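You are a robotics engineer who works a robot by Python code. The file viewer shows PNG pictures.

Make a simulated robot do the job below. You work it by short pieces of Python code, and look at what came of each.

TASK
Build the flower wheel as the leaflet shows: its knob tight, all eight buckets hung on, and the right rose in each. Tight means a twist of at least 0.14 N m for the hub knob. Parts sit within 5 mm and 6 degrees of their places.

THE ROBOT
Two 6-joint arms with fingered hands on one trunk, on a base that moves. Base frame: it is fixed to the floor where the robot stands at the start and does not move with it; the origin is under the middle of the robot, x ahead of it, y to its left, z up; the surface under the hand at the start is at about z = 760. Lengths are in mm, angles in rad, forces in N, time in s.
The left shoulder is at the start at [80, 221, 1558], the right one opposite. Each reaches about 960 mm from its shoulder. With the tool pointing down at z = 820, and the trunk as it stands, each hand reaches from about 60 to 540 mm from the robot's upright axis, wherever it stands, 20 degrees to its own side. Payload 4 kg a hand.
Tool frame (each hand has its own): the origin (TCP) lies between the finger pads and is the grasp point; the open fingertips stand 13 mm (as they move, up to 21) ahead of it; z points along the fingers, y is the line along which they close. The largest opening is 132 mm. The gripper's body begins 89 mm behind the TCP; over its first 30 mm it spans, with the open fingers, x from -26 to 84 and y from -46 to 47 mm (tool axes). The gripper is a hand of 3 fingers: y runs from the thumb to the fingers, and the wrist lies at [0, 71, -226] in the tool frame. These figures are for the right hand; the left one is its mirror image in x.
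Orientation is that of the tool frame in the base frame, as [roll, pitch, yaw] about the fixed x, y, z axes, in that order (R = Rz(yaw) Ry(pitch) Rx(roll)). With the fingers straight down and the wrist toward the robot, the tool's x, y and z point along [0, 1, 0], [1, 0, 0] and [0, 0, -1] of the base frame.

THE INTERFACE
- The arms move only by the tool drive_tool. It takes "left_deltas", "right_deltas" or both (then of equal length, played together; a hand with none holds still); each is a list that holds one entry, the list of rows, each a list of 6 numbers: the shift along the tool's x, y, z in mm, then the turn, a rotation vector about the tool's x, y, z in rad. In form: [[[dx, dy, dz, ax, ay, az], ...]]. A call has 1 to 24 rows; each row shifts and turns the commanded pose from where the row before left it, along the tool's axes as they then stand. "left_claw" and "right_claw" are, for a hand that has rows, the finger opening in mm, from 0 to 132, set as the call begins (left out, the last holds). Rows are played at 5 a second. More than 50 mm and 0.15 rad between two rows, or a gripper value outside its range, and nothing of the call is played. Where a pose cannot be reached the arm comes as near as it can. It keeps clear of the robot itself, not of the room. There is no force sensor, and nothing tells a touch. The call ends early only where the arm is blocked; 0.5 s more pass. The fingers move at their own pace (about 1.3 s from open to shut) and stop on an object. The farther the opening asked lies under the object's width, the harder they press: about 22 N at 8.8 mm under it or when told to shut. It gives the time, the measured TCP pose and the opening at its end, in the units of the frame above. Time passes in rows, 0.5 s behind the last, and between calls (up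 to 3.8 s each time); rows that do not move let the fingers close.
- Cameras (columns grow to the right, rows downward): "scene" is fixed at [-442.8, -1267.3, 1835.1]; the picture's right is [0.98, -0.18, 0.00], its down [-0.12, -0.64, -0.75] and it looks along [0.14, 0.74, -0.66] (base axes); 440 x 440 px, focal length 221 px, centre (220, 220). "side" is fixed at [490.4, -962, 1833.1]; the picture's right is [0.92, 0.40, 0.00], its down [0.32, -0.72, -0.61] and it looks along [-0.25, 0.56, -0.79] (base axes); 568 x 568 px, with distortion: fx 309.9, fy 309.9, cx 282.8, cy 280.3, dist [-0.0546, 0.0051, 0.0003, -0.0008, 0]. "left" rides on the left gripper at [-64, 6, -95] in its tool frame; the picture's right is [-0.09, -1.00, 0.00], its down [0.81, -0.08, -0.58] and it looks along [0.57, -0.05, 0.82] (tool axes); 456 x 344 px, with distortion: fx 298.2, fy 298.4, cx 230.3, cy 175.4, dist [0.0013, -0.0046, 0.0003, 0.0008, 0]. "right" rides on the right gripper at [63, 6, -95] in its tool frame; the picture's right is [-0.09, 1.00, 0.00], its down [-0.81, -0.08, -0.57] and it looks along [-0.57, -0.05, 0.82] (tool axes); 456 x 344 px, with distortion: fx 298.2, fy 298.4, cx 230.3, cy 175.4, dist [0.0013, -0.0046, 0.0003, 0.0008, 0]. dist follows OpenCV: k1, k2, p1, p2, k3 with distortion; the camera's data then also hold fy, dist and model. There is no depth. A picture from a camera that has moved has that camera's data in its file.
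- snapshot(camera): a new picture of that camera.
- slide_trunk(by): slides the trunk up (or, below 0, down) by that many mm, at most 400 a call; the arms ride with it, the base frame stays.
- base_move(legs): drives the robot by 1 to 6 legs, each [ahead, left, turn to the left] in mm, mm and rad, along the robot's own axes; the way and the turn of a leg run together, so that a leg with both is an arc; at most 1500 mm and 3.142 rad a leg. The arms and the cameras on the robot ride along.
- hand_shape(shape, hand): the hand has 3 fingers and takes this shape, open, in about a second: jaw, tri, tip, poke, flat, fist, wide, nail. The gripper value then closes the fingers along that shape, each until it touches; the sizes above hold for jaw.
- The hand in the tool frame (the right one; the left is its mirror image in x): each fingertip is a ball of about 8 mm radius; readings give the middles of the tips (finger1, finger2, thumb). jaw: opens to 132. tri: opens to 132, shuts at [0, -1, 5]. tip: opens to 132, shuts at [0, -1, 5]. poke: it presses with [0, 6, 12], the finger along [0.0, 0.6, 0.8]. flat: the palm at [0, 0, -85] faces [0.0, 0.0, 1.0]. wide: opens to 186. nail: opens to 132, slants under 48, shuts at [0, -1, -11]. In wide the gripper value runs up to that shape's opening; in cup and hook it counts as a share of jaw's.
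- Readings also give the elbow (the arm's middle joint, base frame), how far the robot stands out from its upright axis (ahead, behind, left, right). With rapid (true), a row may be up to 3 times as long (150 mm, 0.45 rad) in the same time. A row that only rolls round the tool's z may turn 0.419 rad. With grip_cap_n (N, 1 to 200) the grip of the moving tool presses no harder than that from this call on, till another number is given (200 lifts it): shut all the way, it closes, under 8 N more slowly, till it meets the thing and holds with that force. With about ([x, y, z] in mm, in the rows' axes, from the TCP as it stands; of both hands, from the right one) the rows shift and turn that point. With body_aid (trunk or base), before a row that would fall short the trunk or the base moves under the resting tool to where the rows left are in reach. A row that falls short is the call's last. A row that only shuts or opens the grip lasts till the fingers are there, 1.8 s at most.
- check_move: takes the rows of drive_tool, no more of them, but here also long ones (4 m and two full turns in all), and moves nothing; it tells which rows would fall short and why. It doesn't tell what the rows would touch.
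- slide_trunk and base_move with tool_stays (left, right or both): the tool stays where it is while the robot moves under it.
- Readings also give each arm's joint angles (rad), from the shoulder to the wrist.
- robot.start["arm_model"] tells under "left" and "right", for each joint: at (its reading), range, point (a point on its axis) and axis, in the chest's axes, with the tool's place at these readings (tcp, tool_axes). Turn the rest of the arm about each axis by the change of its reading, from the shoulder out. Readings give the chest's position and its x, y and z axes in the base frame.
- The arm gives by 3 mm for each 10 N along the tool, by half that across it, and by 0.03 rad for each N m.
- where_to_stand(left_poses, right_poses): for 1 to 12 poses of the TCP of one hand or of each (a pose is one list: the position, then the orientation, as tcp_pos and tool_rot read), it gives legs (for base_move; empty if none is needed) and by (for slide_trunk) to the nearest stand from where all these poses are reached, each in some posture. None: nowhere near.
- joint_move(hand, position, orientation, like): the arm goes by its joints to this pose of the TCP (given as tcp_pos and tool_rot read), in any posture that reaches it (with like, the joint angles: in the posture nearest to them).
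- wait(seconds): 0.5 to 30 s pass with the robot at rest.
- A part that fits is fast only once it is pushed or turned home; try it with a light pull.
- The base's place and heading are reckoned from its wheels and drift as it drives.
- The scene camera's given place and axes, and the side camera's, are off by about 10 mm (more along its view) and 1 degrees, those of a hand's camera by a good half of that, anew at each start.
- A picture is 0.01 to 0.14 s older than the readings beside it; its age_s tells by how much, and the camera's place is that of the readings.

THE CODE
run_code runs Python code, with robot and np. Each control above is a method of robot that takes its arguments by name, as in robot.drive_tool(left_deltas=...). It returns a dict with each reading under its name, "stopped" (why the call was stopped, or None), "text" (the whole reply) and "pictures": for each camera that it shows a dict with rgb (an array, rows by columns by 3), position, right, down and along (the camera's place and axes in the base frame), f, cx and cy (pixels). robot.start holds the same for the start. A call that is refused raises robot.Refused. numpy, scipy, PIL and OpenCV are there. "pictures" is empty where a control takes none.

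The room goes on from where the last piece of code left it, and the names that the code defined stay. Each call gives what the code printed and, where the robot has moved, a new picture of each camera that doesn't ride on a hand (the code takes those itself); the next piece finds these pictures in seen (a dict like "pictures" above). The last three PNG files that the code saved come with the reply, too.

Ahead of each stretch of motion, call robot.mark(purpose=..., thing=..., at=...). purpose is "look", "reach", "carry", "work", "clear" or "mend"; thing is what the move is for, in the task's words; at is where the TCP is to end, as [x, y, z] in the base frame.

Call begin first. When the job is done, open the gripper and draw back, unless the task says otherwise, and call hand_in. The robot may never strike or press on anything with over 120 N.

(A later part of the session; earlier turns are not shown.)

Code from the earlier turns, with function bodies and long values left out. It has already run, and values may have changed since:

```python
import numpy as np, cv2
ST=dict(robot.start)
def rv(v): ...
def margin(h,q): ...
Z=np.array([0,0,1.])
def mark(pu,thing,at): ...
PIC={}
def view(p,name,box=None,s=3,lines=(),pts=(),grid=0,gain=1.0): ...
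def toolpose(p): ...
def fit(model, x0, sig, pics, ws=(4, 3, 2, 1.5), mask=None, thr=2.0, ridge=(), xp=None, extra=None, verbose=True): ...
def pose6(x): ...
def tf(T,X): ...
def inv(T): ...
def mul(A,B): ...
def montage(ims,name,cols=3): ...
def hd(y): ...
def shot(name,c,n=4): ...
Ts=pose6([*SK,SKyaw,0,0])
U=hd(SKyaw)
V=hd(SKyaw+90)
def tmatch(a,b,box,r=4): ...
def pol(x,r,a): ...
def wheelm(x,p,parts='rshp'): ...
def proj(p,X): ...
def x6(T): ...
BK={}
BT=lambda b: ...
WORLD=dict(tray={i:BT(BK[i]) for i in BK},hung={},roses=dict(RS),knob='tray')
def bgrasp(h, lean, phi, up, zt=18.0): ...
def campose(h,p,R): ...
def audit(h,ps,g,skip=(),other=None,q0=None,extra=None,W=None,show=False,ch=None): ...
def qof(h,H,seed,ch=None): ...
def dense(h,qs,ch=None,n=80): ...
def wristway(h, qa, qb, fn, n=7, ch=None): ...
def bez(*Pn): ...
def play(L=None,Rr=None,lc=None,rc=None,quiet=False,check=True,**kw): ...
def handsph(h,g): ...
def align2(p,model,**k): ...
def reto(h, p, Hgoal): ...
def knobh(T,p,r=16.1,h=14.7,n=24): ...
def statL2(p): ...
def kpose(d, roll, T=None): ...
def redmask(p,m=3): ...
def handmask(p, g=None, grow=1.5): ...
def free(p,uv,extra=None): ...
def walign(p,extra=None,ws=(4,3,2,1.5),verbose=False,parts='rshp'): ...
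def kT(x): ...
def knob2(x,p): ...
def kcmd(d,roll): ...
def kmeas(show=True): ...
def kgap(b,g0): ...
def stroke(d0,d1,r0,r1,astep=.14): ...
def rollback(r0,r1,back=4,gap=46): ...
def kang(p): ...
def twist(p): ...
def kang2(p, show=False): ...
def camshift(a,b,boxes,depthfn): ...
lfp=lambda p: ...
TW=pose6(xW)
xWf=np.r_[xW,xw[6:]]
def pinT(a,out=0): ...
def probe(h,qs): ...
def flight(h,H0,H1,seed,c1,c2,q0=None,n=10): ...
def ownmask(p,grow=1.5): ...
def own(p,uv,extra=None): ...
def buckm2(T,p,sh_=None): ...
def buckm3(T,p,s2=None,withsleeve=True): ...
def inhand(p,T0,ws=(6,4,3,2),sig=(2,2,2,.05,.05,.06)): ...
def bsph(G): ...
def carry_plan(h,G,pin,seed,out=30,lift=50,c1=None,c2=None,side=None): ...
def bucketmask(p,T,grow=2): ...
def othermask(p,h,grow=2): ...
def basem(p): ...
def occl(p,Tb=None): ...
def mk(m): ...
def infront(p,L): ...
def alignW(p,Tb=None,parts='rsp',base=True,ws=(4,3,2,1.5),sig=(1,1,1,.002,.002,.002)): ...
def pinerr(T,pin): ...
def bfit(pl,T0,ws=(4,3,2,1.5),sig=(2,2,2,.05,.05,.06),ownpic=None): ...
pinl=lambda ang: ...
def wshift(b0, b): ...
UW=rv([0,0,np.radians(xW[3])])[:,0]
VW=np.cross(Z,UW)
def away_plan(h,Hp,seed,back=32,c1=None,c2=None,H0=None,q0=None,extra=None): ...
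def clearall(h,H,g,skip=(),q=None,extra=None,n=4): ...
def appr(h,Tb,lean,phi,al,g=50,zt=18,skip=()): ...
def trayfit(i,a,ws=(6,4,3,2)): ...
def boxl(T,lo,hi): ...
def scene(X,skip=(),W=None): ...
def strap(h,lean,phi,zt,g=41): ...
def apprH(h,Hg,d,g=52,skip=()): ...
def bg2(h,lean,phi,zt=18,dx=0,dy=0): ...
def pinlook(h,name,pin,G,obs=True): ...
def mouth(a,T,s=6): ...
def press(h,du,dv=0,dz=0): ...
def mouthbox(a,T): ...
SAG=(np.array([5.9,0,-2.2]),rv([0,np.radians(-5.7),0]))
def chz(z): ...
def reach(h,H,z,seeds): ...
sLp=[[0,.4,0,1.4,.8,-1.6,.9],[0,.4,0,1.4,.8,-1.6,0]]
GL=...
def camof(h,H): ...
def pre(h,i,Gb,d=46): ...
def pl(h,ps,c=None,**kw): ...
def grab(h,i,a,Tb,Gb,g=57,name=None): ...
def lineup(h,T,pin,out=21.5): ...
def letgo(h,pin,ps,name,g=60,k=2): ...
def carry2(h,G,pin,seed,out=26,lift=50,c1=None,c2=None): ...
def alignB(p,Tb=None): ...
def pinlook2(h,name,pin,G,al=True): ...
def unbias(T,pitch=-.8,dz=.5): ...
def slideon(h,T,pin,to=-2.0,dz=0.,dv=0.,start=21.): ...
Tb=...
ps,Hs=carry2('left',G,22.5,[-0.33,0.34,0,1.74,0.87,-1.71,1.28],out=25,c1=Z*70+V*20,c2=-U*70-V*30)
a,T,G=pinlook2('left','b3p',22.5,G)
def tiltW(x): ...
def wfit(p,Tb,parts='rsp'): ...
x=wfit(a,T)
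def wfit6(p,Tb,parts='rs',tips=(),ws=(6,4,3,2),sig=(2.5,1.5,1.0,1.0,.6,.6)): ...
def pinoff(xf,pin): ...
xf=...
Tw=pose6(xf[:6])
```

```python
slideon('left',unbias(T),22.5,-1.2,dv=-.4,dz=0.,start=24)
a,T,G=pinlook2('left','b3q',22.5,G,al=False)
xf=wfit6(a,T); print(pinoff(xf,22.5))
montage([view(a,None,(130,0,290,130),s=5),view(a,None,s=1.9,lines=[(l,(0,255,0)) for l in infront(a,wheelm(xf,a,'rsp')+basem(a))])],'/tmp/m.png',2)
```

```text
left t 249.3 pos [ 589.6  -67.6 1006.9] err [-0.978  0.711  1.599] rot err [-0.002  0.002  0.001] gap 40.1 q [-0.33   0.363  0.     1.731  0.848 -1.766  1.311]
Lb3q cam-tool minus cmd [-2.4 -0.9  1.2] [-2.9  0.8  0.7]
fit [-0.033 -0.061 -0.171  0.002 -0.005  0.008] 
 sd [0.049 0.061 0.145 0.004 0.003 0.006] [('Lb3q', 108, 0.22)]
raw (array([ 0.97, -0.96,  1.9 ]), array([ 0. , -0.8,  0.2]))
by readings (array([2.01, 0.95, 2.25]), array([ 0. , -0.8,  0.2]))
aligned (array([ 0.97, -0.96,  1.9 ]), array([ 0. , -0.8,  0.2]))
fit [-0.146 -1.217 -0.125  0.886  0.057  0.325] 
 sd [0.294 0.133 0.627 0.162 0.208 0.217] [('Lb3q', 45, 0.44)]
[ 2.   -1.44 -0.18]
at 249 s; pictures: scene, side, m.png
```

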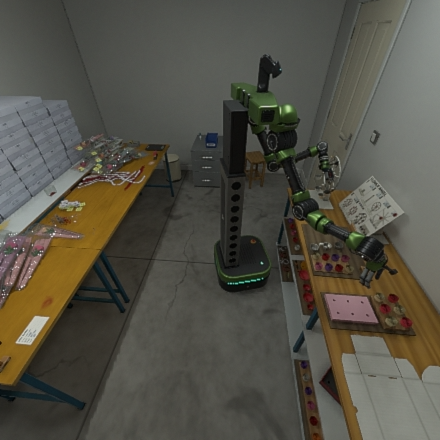

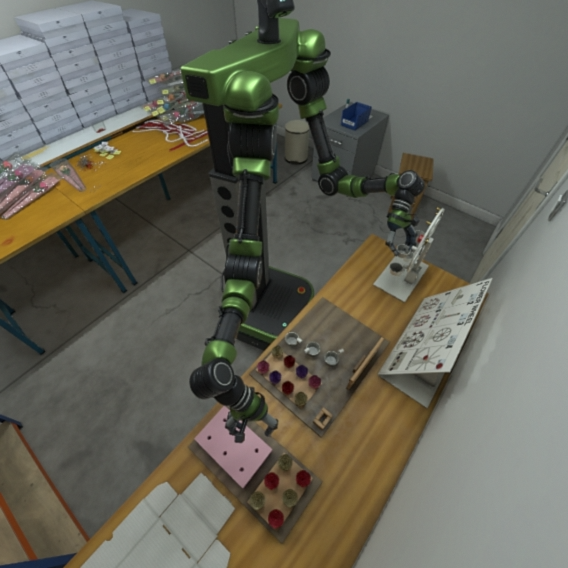

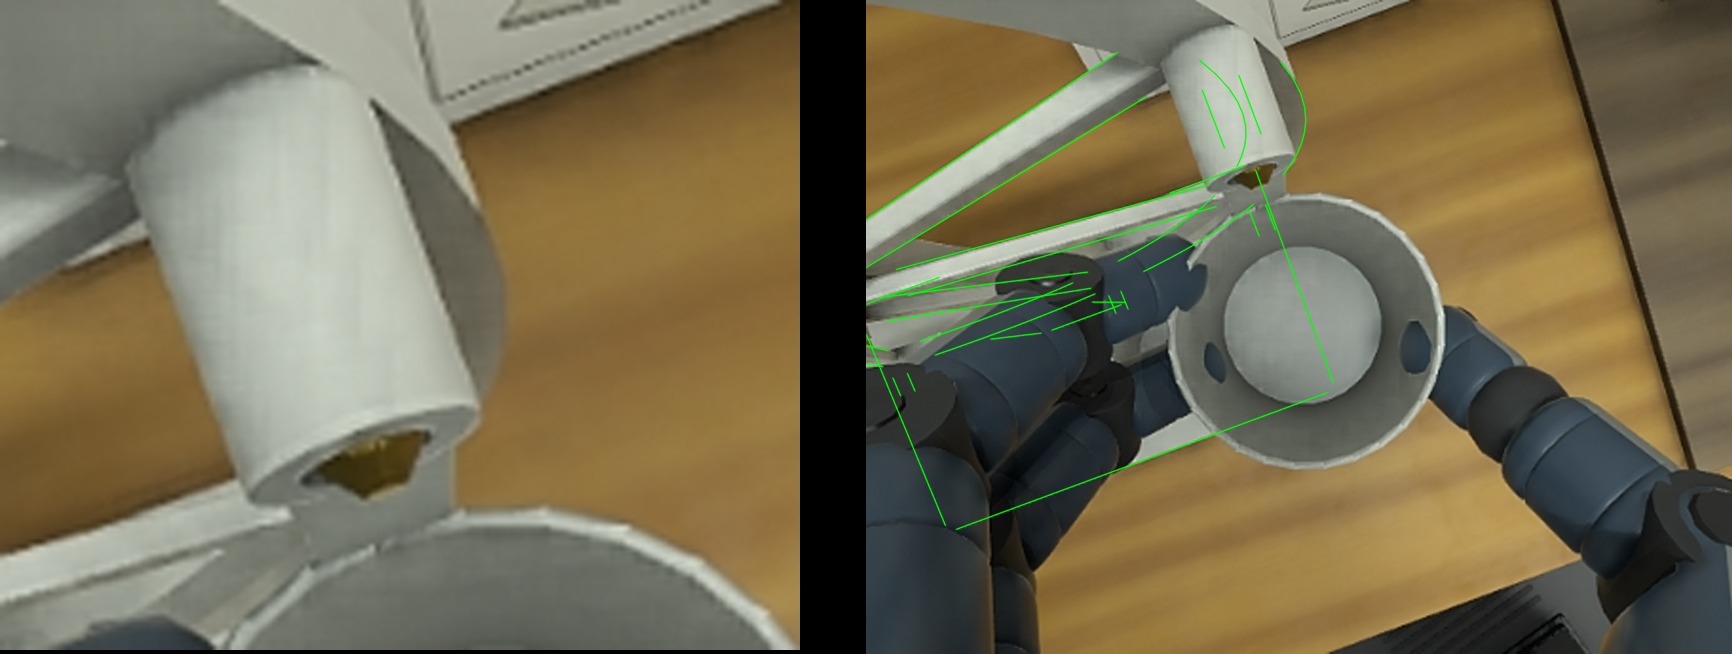

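```python
WORLD['hung'][22.5]=mul(pinT(22.5),SAG)
GL[4]=bgrasp('left',38,-15,1,18.4)
Hp=pre('left',4,GL[4])
ps=away_plan('left',Hp,[-1.24,0.71,0,0.48,0.82,-0.49,1.26],c1=-U*70-V*30,c2=Z*80+V*60)
Q=audit('left',ps,60,show=False)
ah,T=letgo('left',22.5,ps,'Lb3x')
ok=np.abs(pinerr(T,22.5)[0]).max()<6
if ok:
    mark('reach','bucket',Hp[0]); pl('left',ps[2:]+[Hp],56)
    a=shot('Lb4','left'); Tb=trayfit(4,a); print(clearall('left',mul(Tb,GL[4]),57,n=4))
    montage([view(ah,None,s=2,lines=buckm3(T,ah)+[(l,(0,255,0)) for l in infront(ah,basem(ah))]),view(a,None,s=2,lines=buckm2(Tb,a)+buckm2(BT(BK[6]),a))],'/tmp/m.png',2)
else: view(ah,'/tmp/m.png',s=2,lines=buckm3(T,ah))
```

```text
left n 17 ikerr 0.000 margin 0.21 step 0.20 clear 9 h22.5 @0 hands 314 elbow 34 q [-1.32  0.51  0.93  0.29 -0.55  1.9 ]
left t 251.6 pos [ 551.1  -58.5 1033.6] err [-2.037  1.899  2.212] rot err [-0.001  0.002 -0.001] gap 59.4 q [-0.347  0.265  0.     1.944  0.836 -1.766  1.414]
Lb3x cam-tool minus cmd [-2.3  0.7  2. ] [-4.4 -1.5  0.3]
hung (array([-2.43, -0.57,  3.05]), array([ 0.7, -6.7, -1.1]))
left t 255.1 pos [ 295.4 -447.7  834. ] err [-0.687  1.247  0.268] rot err [-0.001 -0.005  0.002] gap 56.1 q [-1.325  0.494  0.     0.97   0.264 -0.562  1.92 ]
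Lb4 cam-tool minus cmd [-1.2  0.3  1.4] [-1.1 -7.1  1.4]
fit [ 315.748 -461.67   -17.338  769.155] 
 sd [0.076 0.074 0.175 0.21 ] [('Lb4', 69, 0.17)]
[('b4', 1.3, [-12.0, 36.0, 4.0]), ('table', 5.2, [12.0, 36.0, 4.0]), ('cream1', 8.6, [-0.0, -43.0, -10.0]), ('b6', 33.7, [-12.0, 36.0, 4.0])]
at 255 s; pictures: scene, side, m.png
```

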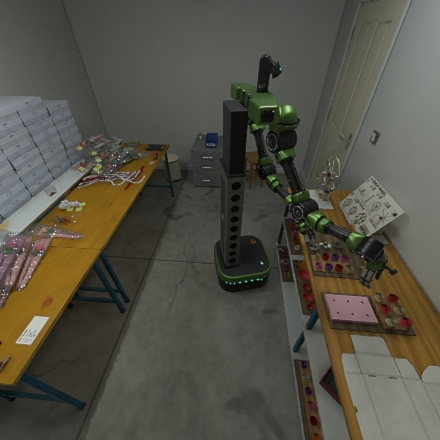

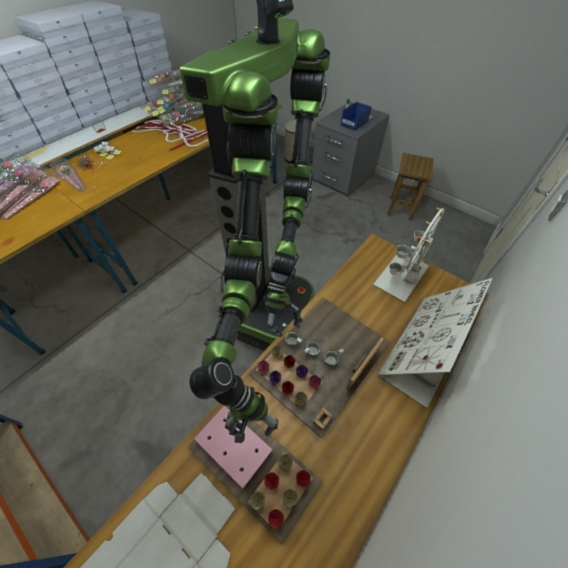

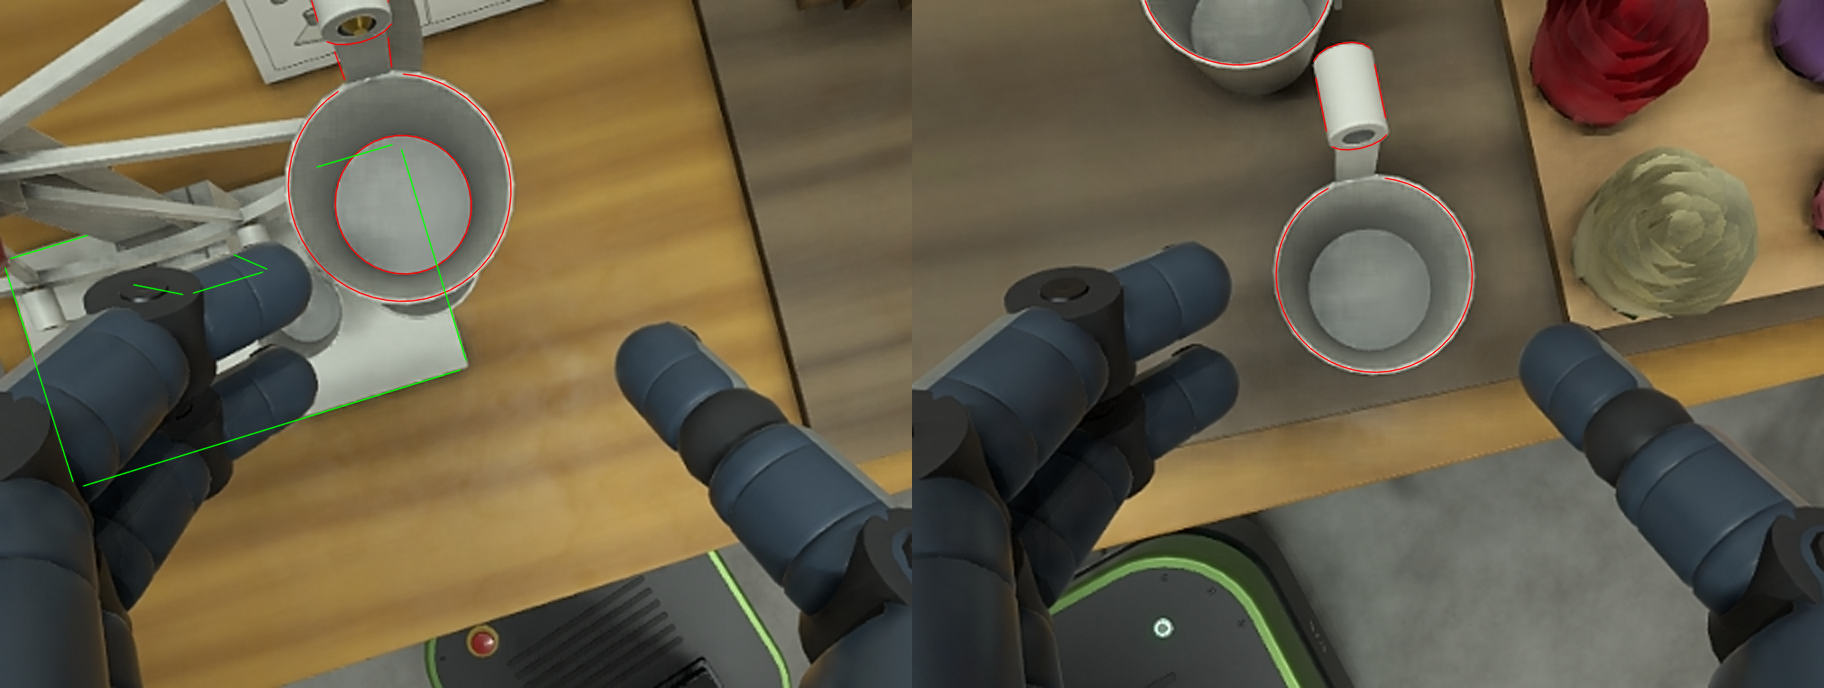

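```python
a,T,G=grab('left',4,a,Tb,GL[4],g=56)
try:
    ps,Hs=carry2('left',G,157.5,[0.15,0.4,0,1.6,0.91,-1.87,0.9],out=28,c1=Z*80+V*40,c2=-U*70-V*70)
    Q=audit('left',ps,41,extra=bsph(G),show=True)
except AssertionError as e: print(e)
```

```text
left t 259.1 pos [ 313.3 -460.6  791.3] err [-0.552  1.07   1.557] rot err [-0.001 -0.003 -0.   ] gap 40.1 q [-1.295  0.651  0.     0.572  0.51  -0.351  1.651]
Lb4g cam-tool minus cmd [-0.3 -1.4  2. ] [-1.  -5.  -0.5]
fit [-2.622 -0.69   0.373  0.034  0.003  0.086] 
 sd [0.13  0.218 0.315 0.01  0.006 0.018] [('Lb4g', 57, 0.18)]
[ 313.234 -461.692  771.039  -12.402    1.938    0.107] [ 315.748 -461.67   769.155  -17.338    0.       0.   ]
[  13.534    1.047   15.702  155.161 -155.972   -7.4  ] [  11.328    1.4     18.999  161.22  -160.562   -5.298]
('ik', np.float64(0.01360311961359048), array([ 0.227,  0.283,  0.   ,  1.782,  1.086, -2.007,  1.013]))
at 259 s; pictures: scene, side, a.png
```

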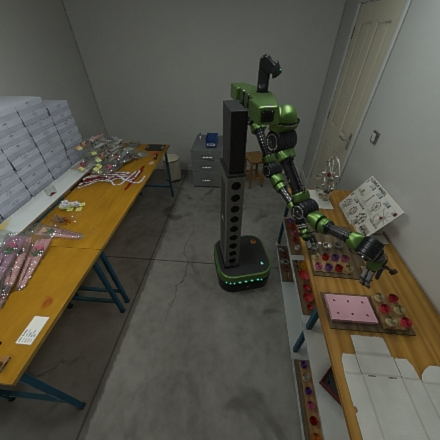

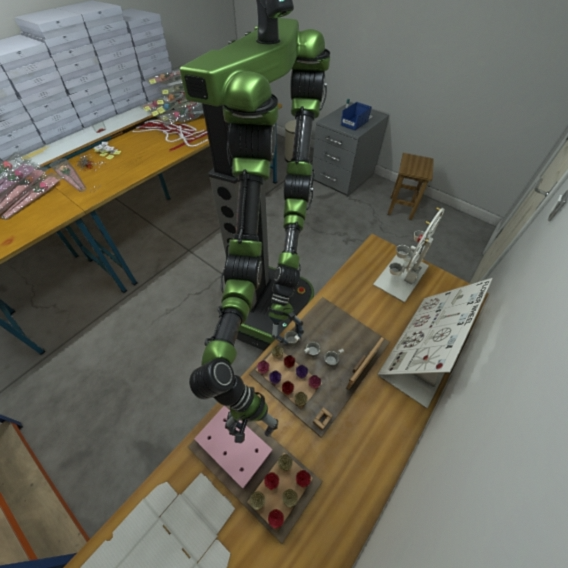

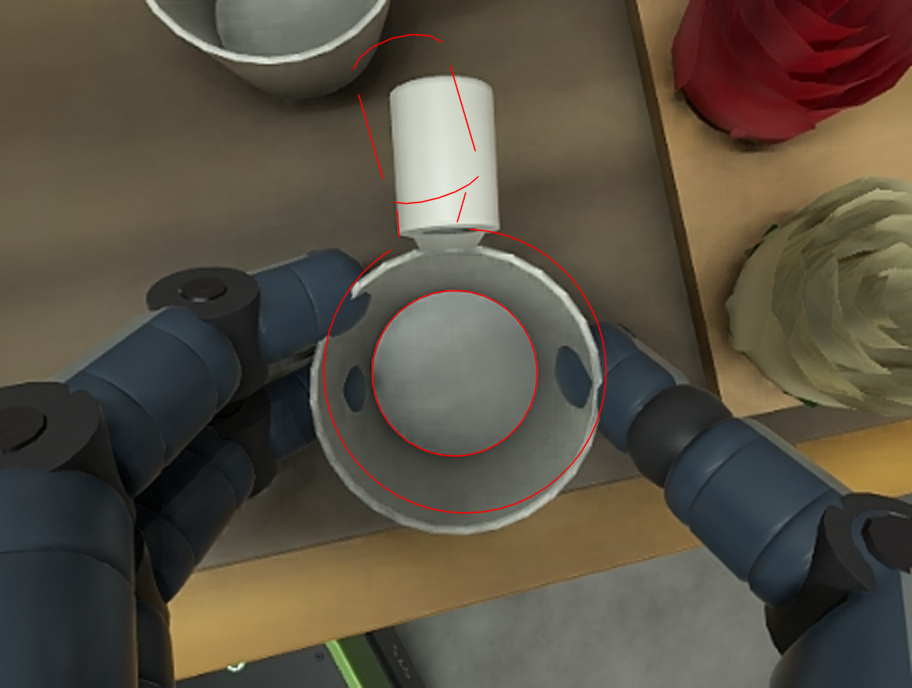

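```python
def inhand2(p,T0,yaws=(-12,-6,0,6),pits=(-10,-5,0),verbose=True):
    import io,contextlib; best=None
    for y in yaws:
        for pt in pits:
            R=T0[1]@rv([0,0,np.radians(y)])@rv([0,np.radians(pt),0]); T_=(T0[0],R)
            with contextlib.redirect_stdout(io.StringIO()):
                T_=inhand(p,T_,ws=(10,7,5,3,2),sig=(3,3,2,.1,.1,.15))
            n=sum(fit.data[0][2]); 
            if best is None or n>best[0]: best=(n,T_)
    if verbose: print('edges',best[0])
    return best[1]
T=inhand2(a,T if False else (T[0]-Z*1,Tb[1])); G=mul(inv(toolpose(a)),T); print(x6(T),x6(Tb)); print(x6(inv(G)),x6(GL[4]))
view(a,'/tmp/a.png',s=2,lines=buckm3(T,a))
tips=np.array(ST['left_fingertips']).reshape(-1,3) if not isinstance(ST['left_fingertips'],dict) else np.array(list(ST['left_fingertips'].values())); print(ST['left_fingertips'])
```

```text
edges 115.0
[ 313.127 -461.536  771.362  -24.318   -1.872   -7.118] [ 315.748 -461.67   769.155  -17.338    0.       0.   ]
[  3.56   -1.917  20.044 171.475 172.771   0.379] [  -3.038   -0.635   21.946  165.    -170.193    0.   ]
[[-11.8, 26.5, 4.2], [11.8, 26.7, 4.7], [-0.3, -26.0, 3.6]]
at 259 s; pictures: a.png
```

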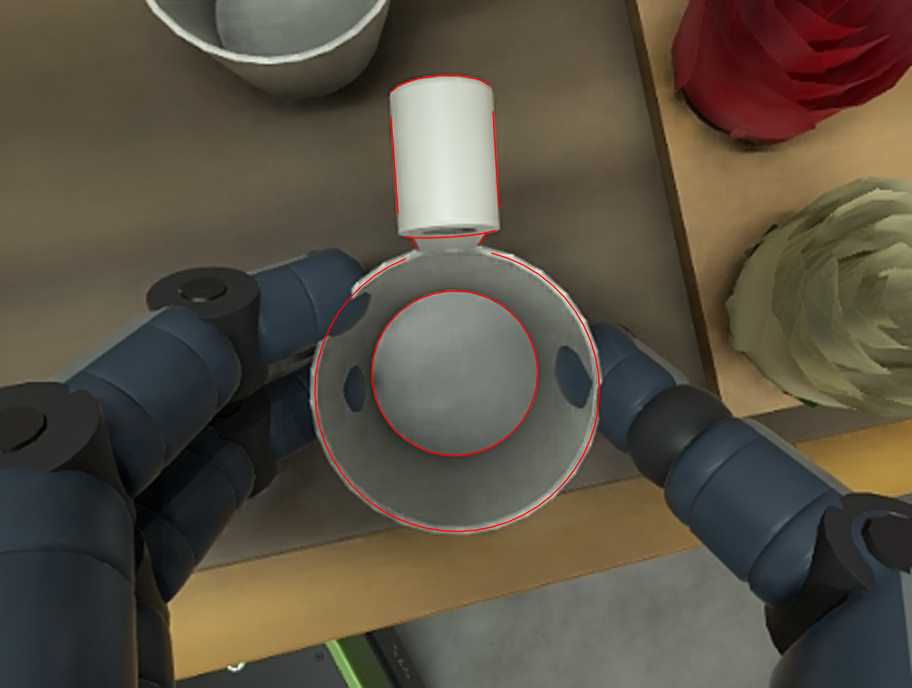

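```python
for z in (1400,1430,1460):
    print(z,[ (lambda q:None if q is None else round(margin('left',q),2))(reach('left',mul(pinT(157.5,o),inv(G)),z,sLp)) for o in (60,28,0)])
print(clearall('left',mul(pinT(157.5,-3),inv(G)),56,n=3))
ps,Hs=carry2('left',G,157.5,[0.15,0.4,0,1.6,0.91,-1.87,0.9],out=28,c1=Z*80+V*40,c2=-U*70-V*70)
Q=audit('left',ps,41,extra=bsph(G),show=True)
```

```text
1400 [np.float64(0.07), np.float64(0.11), np.float64(0.14)]
1430 [np.float64(0.12), np.float64(0.16), np.float64(0.19)]
1460 [np.float64(0.17), np.float64(0.21), np.float64(0.24)]
[('wheel', 16.4, [-12.0, 36.0, 4.0]), ('h202.5', 52.9, [12.0, 36.0, 4.0]), ('knob', 60.6, [-0.0, -42.0, -10.0])]
0 [ 314. -462.  811.] [-1.29  0.62  0.69  0.43 -0.43  1.74] 18 cream1 309 48
1 [ 315. -457.  844.] [-1.28  0.55  0.91  0.36 -0.57  1.82] 37 cream1 301 43
2 [ 323. -432.  866.] [-1.24  0.44  1.13  0.41 -0.69  1.78] 72 cream1 321 44
3 [ 333. -403.  881.] [-1.2   0.36  1.3   0.44 -0.78  1.74] 90 b6 349 48
4 [ 344. -372.  893.] [-1.15  0.28  1.44  0.47 -0.85  1.71] 104 table 377 52
5 [ 355. -340.  903.] [-1.1   0.22  1.56  0.5  -0.92  1.68] 115 table 402 58
6 [ 367. -309.  913.] [-1.05  0.16  1.66  0.52 -0.98  1.66] 124 table 429 64
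7 [ 378. -277.  922.] [-0.99  0.11  1.75  0.55 -1.03  1.63] 133 table 457 69
8 [ 390. -245.  930.] [-0.93  0.06  1.84  0.57 -1.08  1.61] 141 table 485 74
9 [ 402. -214.  938.] [-0.86  0.02  1.91  0.59 -1.14  1.59] 149 table 514 78
10 [ 414. -182.  945.] [-0.79 -0.02  1.97  0.61 -1.19  1.57] 145 h22.5 543 80
11 [ 427. -150.  952.] [-0.72 -0.04  2.02  0.63 -1.24  1.55] 123 h22.5 573 82
12 [ 440. -119.  959.] [-0.64 -0.07  2.07  0.65 -1.29  1.53] 105 h22.5 603 83
13 [453. -87. 966.] [-0.56 -0.08  2.11  0.67 -1.34  1.51] 82 h22.5 633 83
14 [467. -55. 971.] [-0.47 -0.09  2.14  0.7  -1.39  1.49] 66 h22.5 663 83
15 [481. -24. 977.] [-0.39 -0.08  2.15  0.72 -1.44  1.46] 60 h22.5 694 84
16 [495.   7. 983.] [-0.3  -0.07  2.17  0.74 -1.49  1.44] 68 h22.5 725 86
17 [509.  39. 987.] [-0.21 -0.06  2.16  0.76 -1.55  1.42] 86 h22.5 757 90
18 [525.  70. 992.] [-0.12 -0.02  2.15  0.79 -1.61  1.39] 87 knob 789 99
19 [541. 100. 997.] [-0.04  0.02  2.12  0.82 -1.68  1.37] 87 knob 820 112
20 [ 559.  130. 1001.] [ 0.03  0.08  2.07  0.85 -1.75  1.33] 86 wheel 852 132
21 [ 580.  157. 1005.] [ 0.1   0.17  1.98  0.89 -1.84  1.3 ] 60 wheel 885 162
22 [ 607.  173. 1006.] [ 0.14  0.29  1.84  0.92 -1.93  1.25] 33 wheel 908 199
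23 [ 620.  170. 1005.] [ 0.13  0.32  1.79  0.91 -1.91  1.24] 20 wheel 909 208
24 [ 624.  168. 1005.] [ 0.13  0.33  1.78  0.91 -1.91  1.24] 16 wheel 909 211
25 [ 627.  168. 1005.] [ 0.12  0.34  1.77  0.91 -1.91  1.24] 13 wheel 909 212
26 [ 629.  167. 1005.] [ 0.12  0.34  1.76  0.91 -1.9   1.24] 10 wheel 909 214
27 [ 630.  167. 1005.] [ 0.12  0.35  1.75  0.91 -1.9   1.24] 9 wheel 909 215
left n 28 ikerr 0.000 margin 0.08 step 0.23 clear 9 wheel @27 hands 301 elbow 43 q [ 0.12  0.35  1.75  0.91 -1.9   1.24]
at 259 s; pictures: none, as the robot has not moved
```

```python
mark('carry','bucket',Hs[0]); pl('left',ps)
a,T,G=pinlook2('left','b4p',157.5,G,al=False)
xf=wfit6(a,T); print(pinoff(xf,157.5)); Tw=pose6(xf[:6])
view(a,'/tmp/m.png',s=2.6,lines=buckm3(T,a)+[(l,(0,255,0)) for l in [np.array([tf(Tw,pol(-3,129.9,157.5)),tf(Tw,pol(-21,129.9,157.5))])]+infront(a,wheelm(xf,a,'rsp')+basem(a))])
```

```text
left t 266.5 pos [ 627.8  167.1 1006.9] err [-2.595  0.488  1.933] rot err [ 0.001 -0.005  0.004] gap 39.0 q [ 0.12   0.335  0.     1.782  0.909 -1.906  1.253]
Lb4p cam-tool minus cmd [-1.6 -0.5  0.8] [ 0.7 -2.1  4.7]
fit [-0.061 -0.312 -0.334  0.001 -0.03  -0.002] 
 sd [0.044 0.072 0.189 0.004 0.002 0.006] [('Lb4p', 107, 0.2)]
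raw (array([-30.51,  -1.26,   1.72]), array([ 0.1, -1.8,  0.1]))
by readings (array([-31.86,  -0.62,   2.91]), array([ 0.2, -2. ,  0.1]))
aligned (array([-30.51,  -1.26,   1.72]), array([ 0.1, -1.8,  0.1]))
fit [-0.886 -0.398 -0.484  0.059  0.112 -0.725] 
 sd [0.285 0.152 0.58  0.147 0.27  0.118] [('Lb4p', 83, 0.21)]
[-1.64 -0.51 -0.41]
at 266 s; pictures: scene, side, m.png
```

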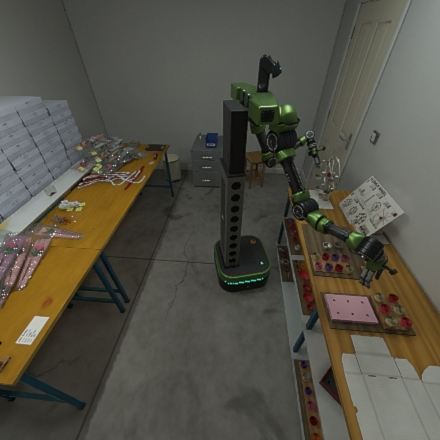

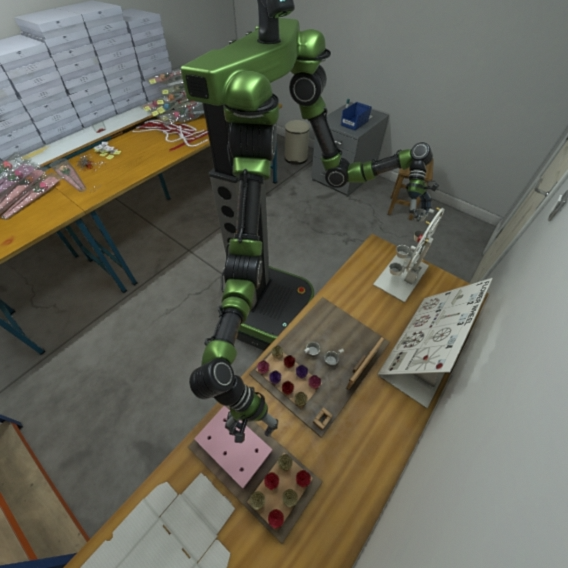

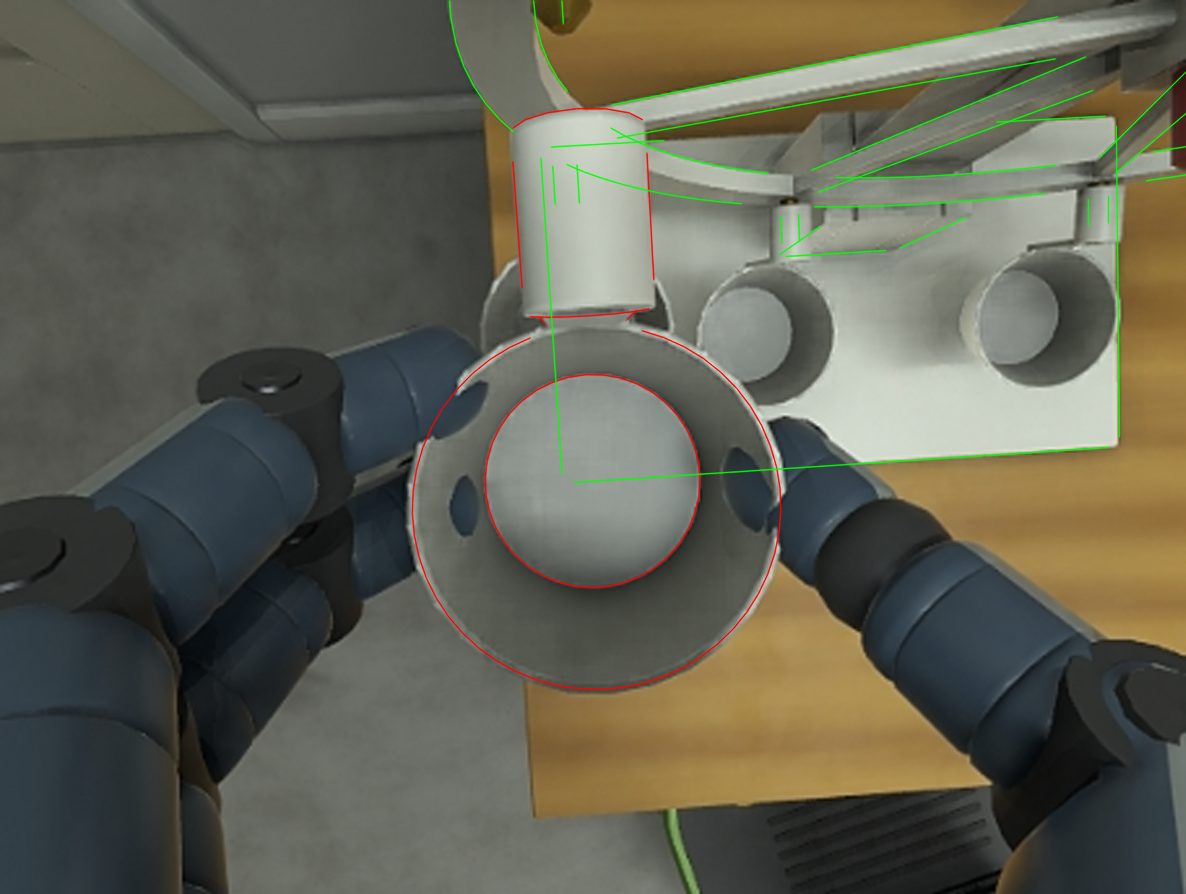

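```python
slideon('left',unbias(T),157.5,-1.2,dv=-.5,dz=-.1,start=24)
a,T,G=pinlook2('left','b4q',157.5,G,al=False)
xf=wfit6(a,T); print(pinoff(xf,157.5))
montage([view(a,None,(150,20,310,150),s=5),view(a,None,s=1.9,lines=[(l,(0,255,0)) for l in infront(a,wheelm(xf,a,'rsp')+basem(a))])],'/tmp/m.png',2)
```

```text
left t 268.8 pos [ 658.9  159.4 1005.1] err [-1.626  0.387  0.895] rot err [ 0.003 -0.003  0.   ] gap 39.0 q [ 0.098  0.414  0.     1.662  0.89  -1.881  1.237]
Lb4q cam-tool minus cmd [-3.5  0.1  1. ] [ 2.5 -2.2  0.4]
fit [ 0.109 -0.14   0.384  0.005  0.003  0.014] 
 sd [0.05  0.095 0.229 0.005 0.002 0.007] [('Lb4q', 101, 0.29)]
raw (array([-0.59, -0.3 ,  0.65]), array([ 0.4, -0.6,  0.6]))
by readings (array([1.16, 0.45, 0.61]), array([ 0.4, -0.6,  0.6]))
aligned (array([-0.59, -0.3 ,  0.65]), array([ 0.4, -0.6,  0.6]))
fit [-0.577 -0.225 -1.212 -0.525 -0.89  -0.025] 
 sd [0.183 0.152 0.476 0.1   0.218 0.095] [('Lb4q', 83, 0.33)]
[ 0.51  0.65 -3.09]
at 269 s; pictures: scene, side, m.png
```

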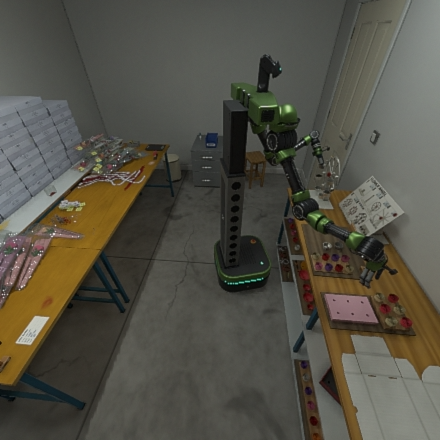

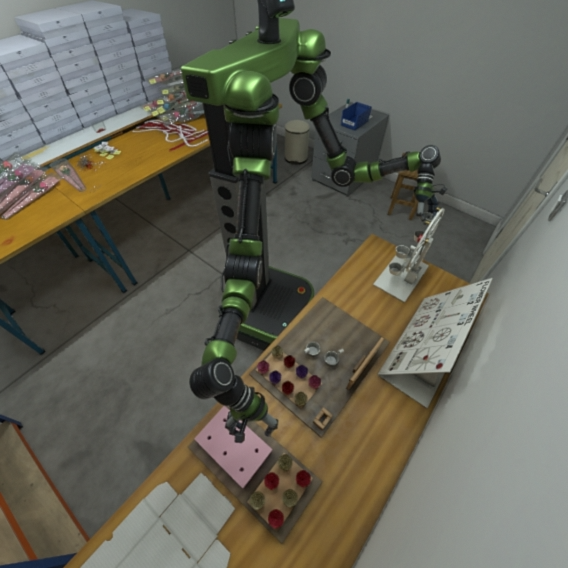

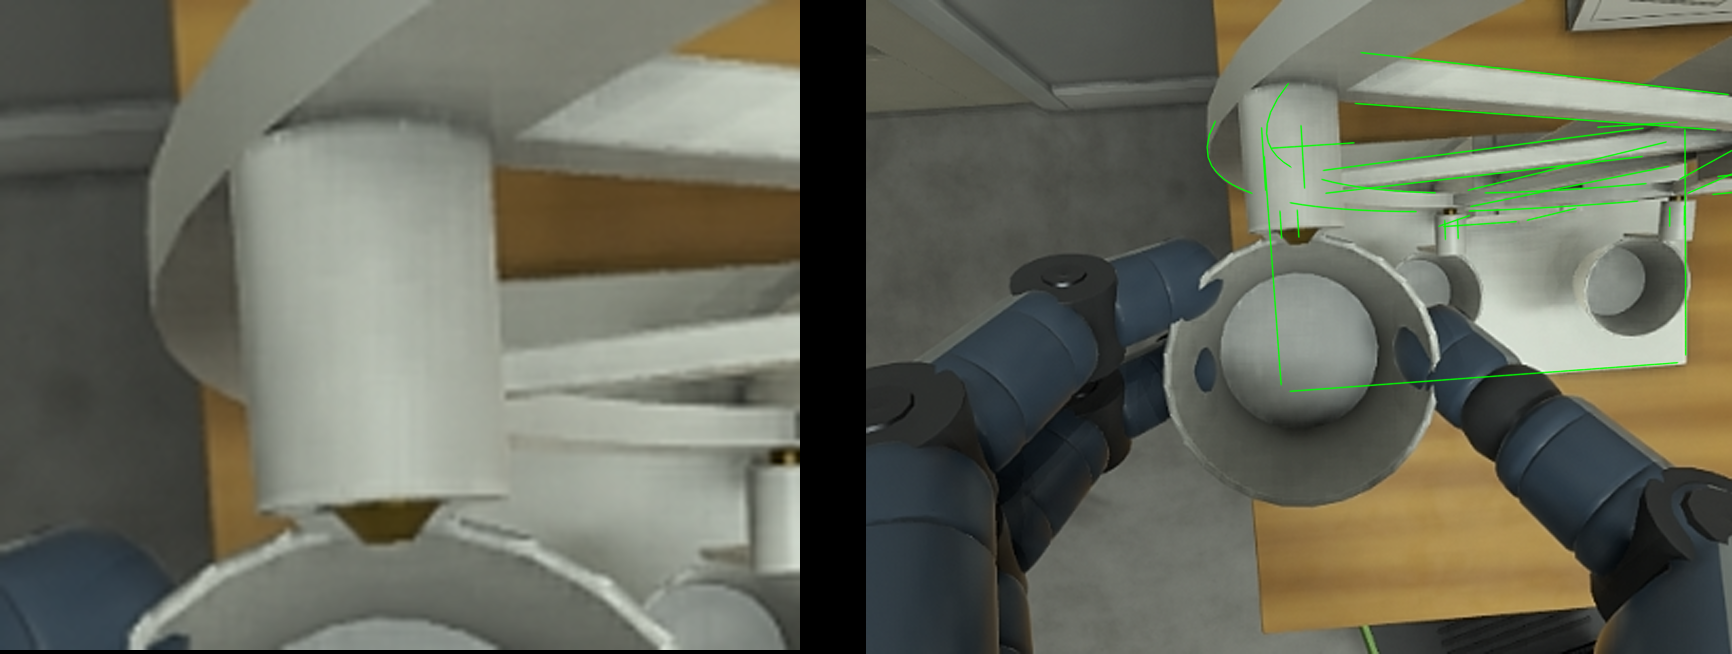

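```python
ims=[]
for p in (PIC['Lb4p'],a):
    for pin in (247.5,292.5):
        c=proj(p,tf(pinT(pin),(36,0,55.5))); d=np.linalg.norm(p['position']-tf(pinT(pin),(36,0,55.5))); print(pin,d,298/((tf(pinT(pin),(36,0,55.5))-p['position'])@p['along']))
        ims.append(view(p,None,(c[0]-22,c[1]-22,c[0]+22,c[1]+22),11,grid=5))
montage(ims,'/tmp/m.png',4)
```

```text
247.5 262.5011368065897 1.2184845996338358
292.5 304.786438014529 1.2055166570384437
247.5 257.71960481953704 1.2141562006020488
292.5 300.9580667585934 1.201370762622493
at 269 s; pictures: m.png
```

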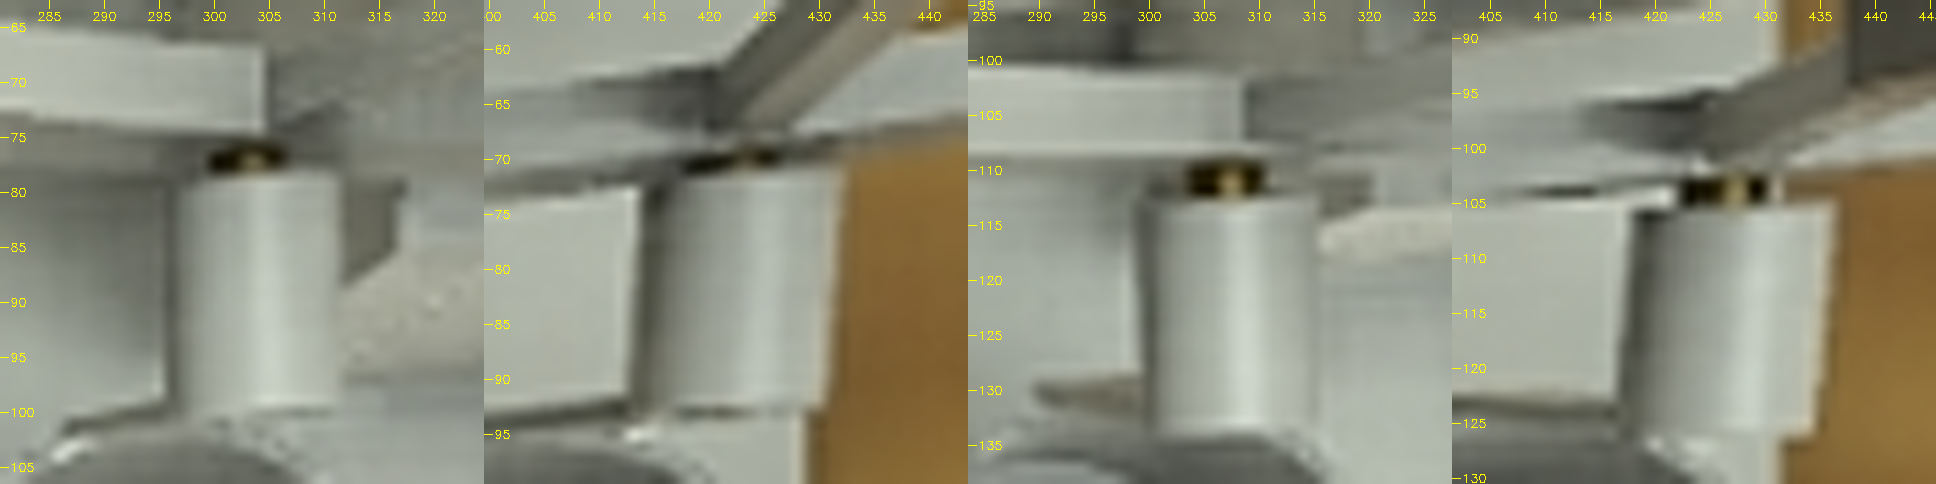

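```python
A_1,A_2=PIC['Lb5x'],PIC['Lb8p']
for nm,box in (('cup rim',[92,168,128,208]),('cup bottom',[74,172,96,200]),('sleeve',[130,153,145,172]),('pin202',[152,115,172,140]),('base',[28,78,55,110])):
    print(nm,tmatch(A_1,A_2,box).round(2))
print(A_1['st']['clock'],A_2['st']['clock'])
for nm in ('Lb2p','Lb2q','Lb4p','Lb4q'):
    p=PIC[nm]; X=tf(pinT(247.5),(41.8,0,55.5)); d=X-p['position']; print(nm,p['st']['clock'],'view angle',np.degrees(np.arctan2(d@UW,-d[2])).round(1),'px/mm',298/(d@p['along']))
montage([view(x,None,(70,140,160,215),9) for x in (A_1,A_2,PIC['Lb8x'])],'/tmp/m.png',3)
```

```text
cup rim [-0.1  -0.25  0.92]
cup bottom [-0.01  0.07  0.88]
sleeve [-0.09  0.02  0.98]
pin202 [-0.11 -0.03  0.99]
base [-0.11  0.04  1.  ]
173.5 194.7
Lb2p 230.3 view angle 26.3 px/mm 1.9260959214341304
Lb2q 232.7 view angle 16.3 px/mm 1.9497832600178633
Lb4p 266.5 view angle 12.8 px/mm 1.2208196048729234
Lb4q 268.8 view angle 5.8 px/mm 1.2170004400446979
at 269 s; pictures: none, as the robot has not moved
```

```python
c0=np.mean(list(WORLD['roses'].values()),0); L_=[]
for k,p in PIC.items():
    if p['cam'] in ('right','left'):
        n=0;ds=[]
        for c in WORLD['roses'].values():
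            uv=proj(p,c); d=c-p['position']
            if 10<uv[0]<446 and 10<uv[1]<334 and d@p['along']>0: n+=1; ds.append(d)
        if n:
            d=min(ds,key=np.linalg.norm)
            if np.linalg.norm(d)<480: print(k,n,round(np.linalg.norm(d)),'elev',round(np.degrees(np.arctan2(-d[2],np.hypot(d[0],d[1])))))
```

```text
R1 4 306 elev 78
R2 1 181 elev 71
Rb8 1 162 elev 62
Rpk 6 335 elev 49
Lb4 1 176 elev 57
Lb4g 1 134 elev 51
at 269 s; pictures: none, as the robot has not moved
```

```python
view(PIC['Rpk'],'/tmp/a.png',(80,200,330,344),6,grid=10)
montage([view(PIC['Lb4'],None,(280,0,456,190),4.5,grid=10),view(PIC['Lb4g'],None,(300,0,456,230),3.7,grid=10)],'/tmp/b.png',2)
montage([view(PIC['R1'],None,s=2,grid=20),view(PIC['R2'],None,s=2,grid=20)],'/tmp/m.png',2)
```

```text
at 269 s; pictures: a.png, b.png, m.png
```

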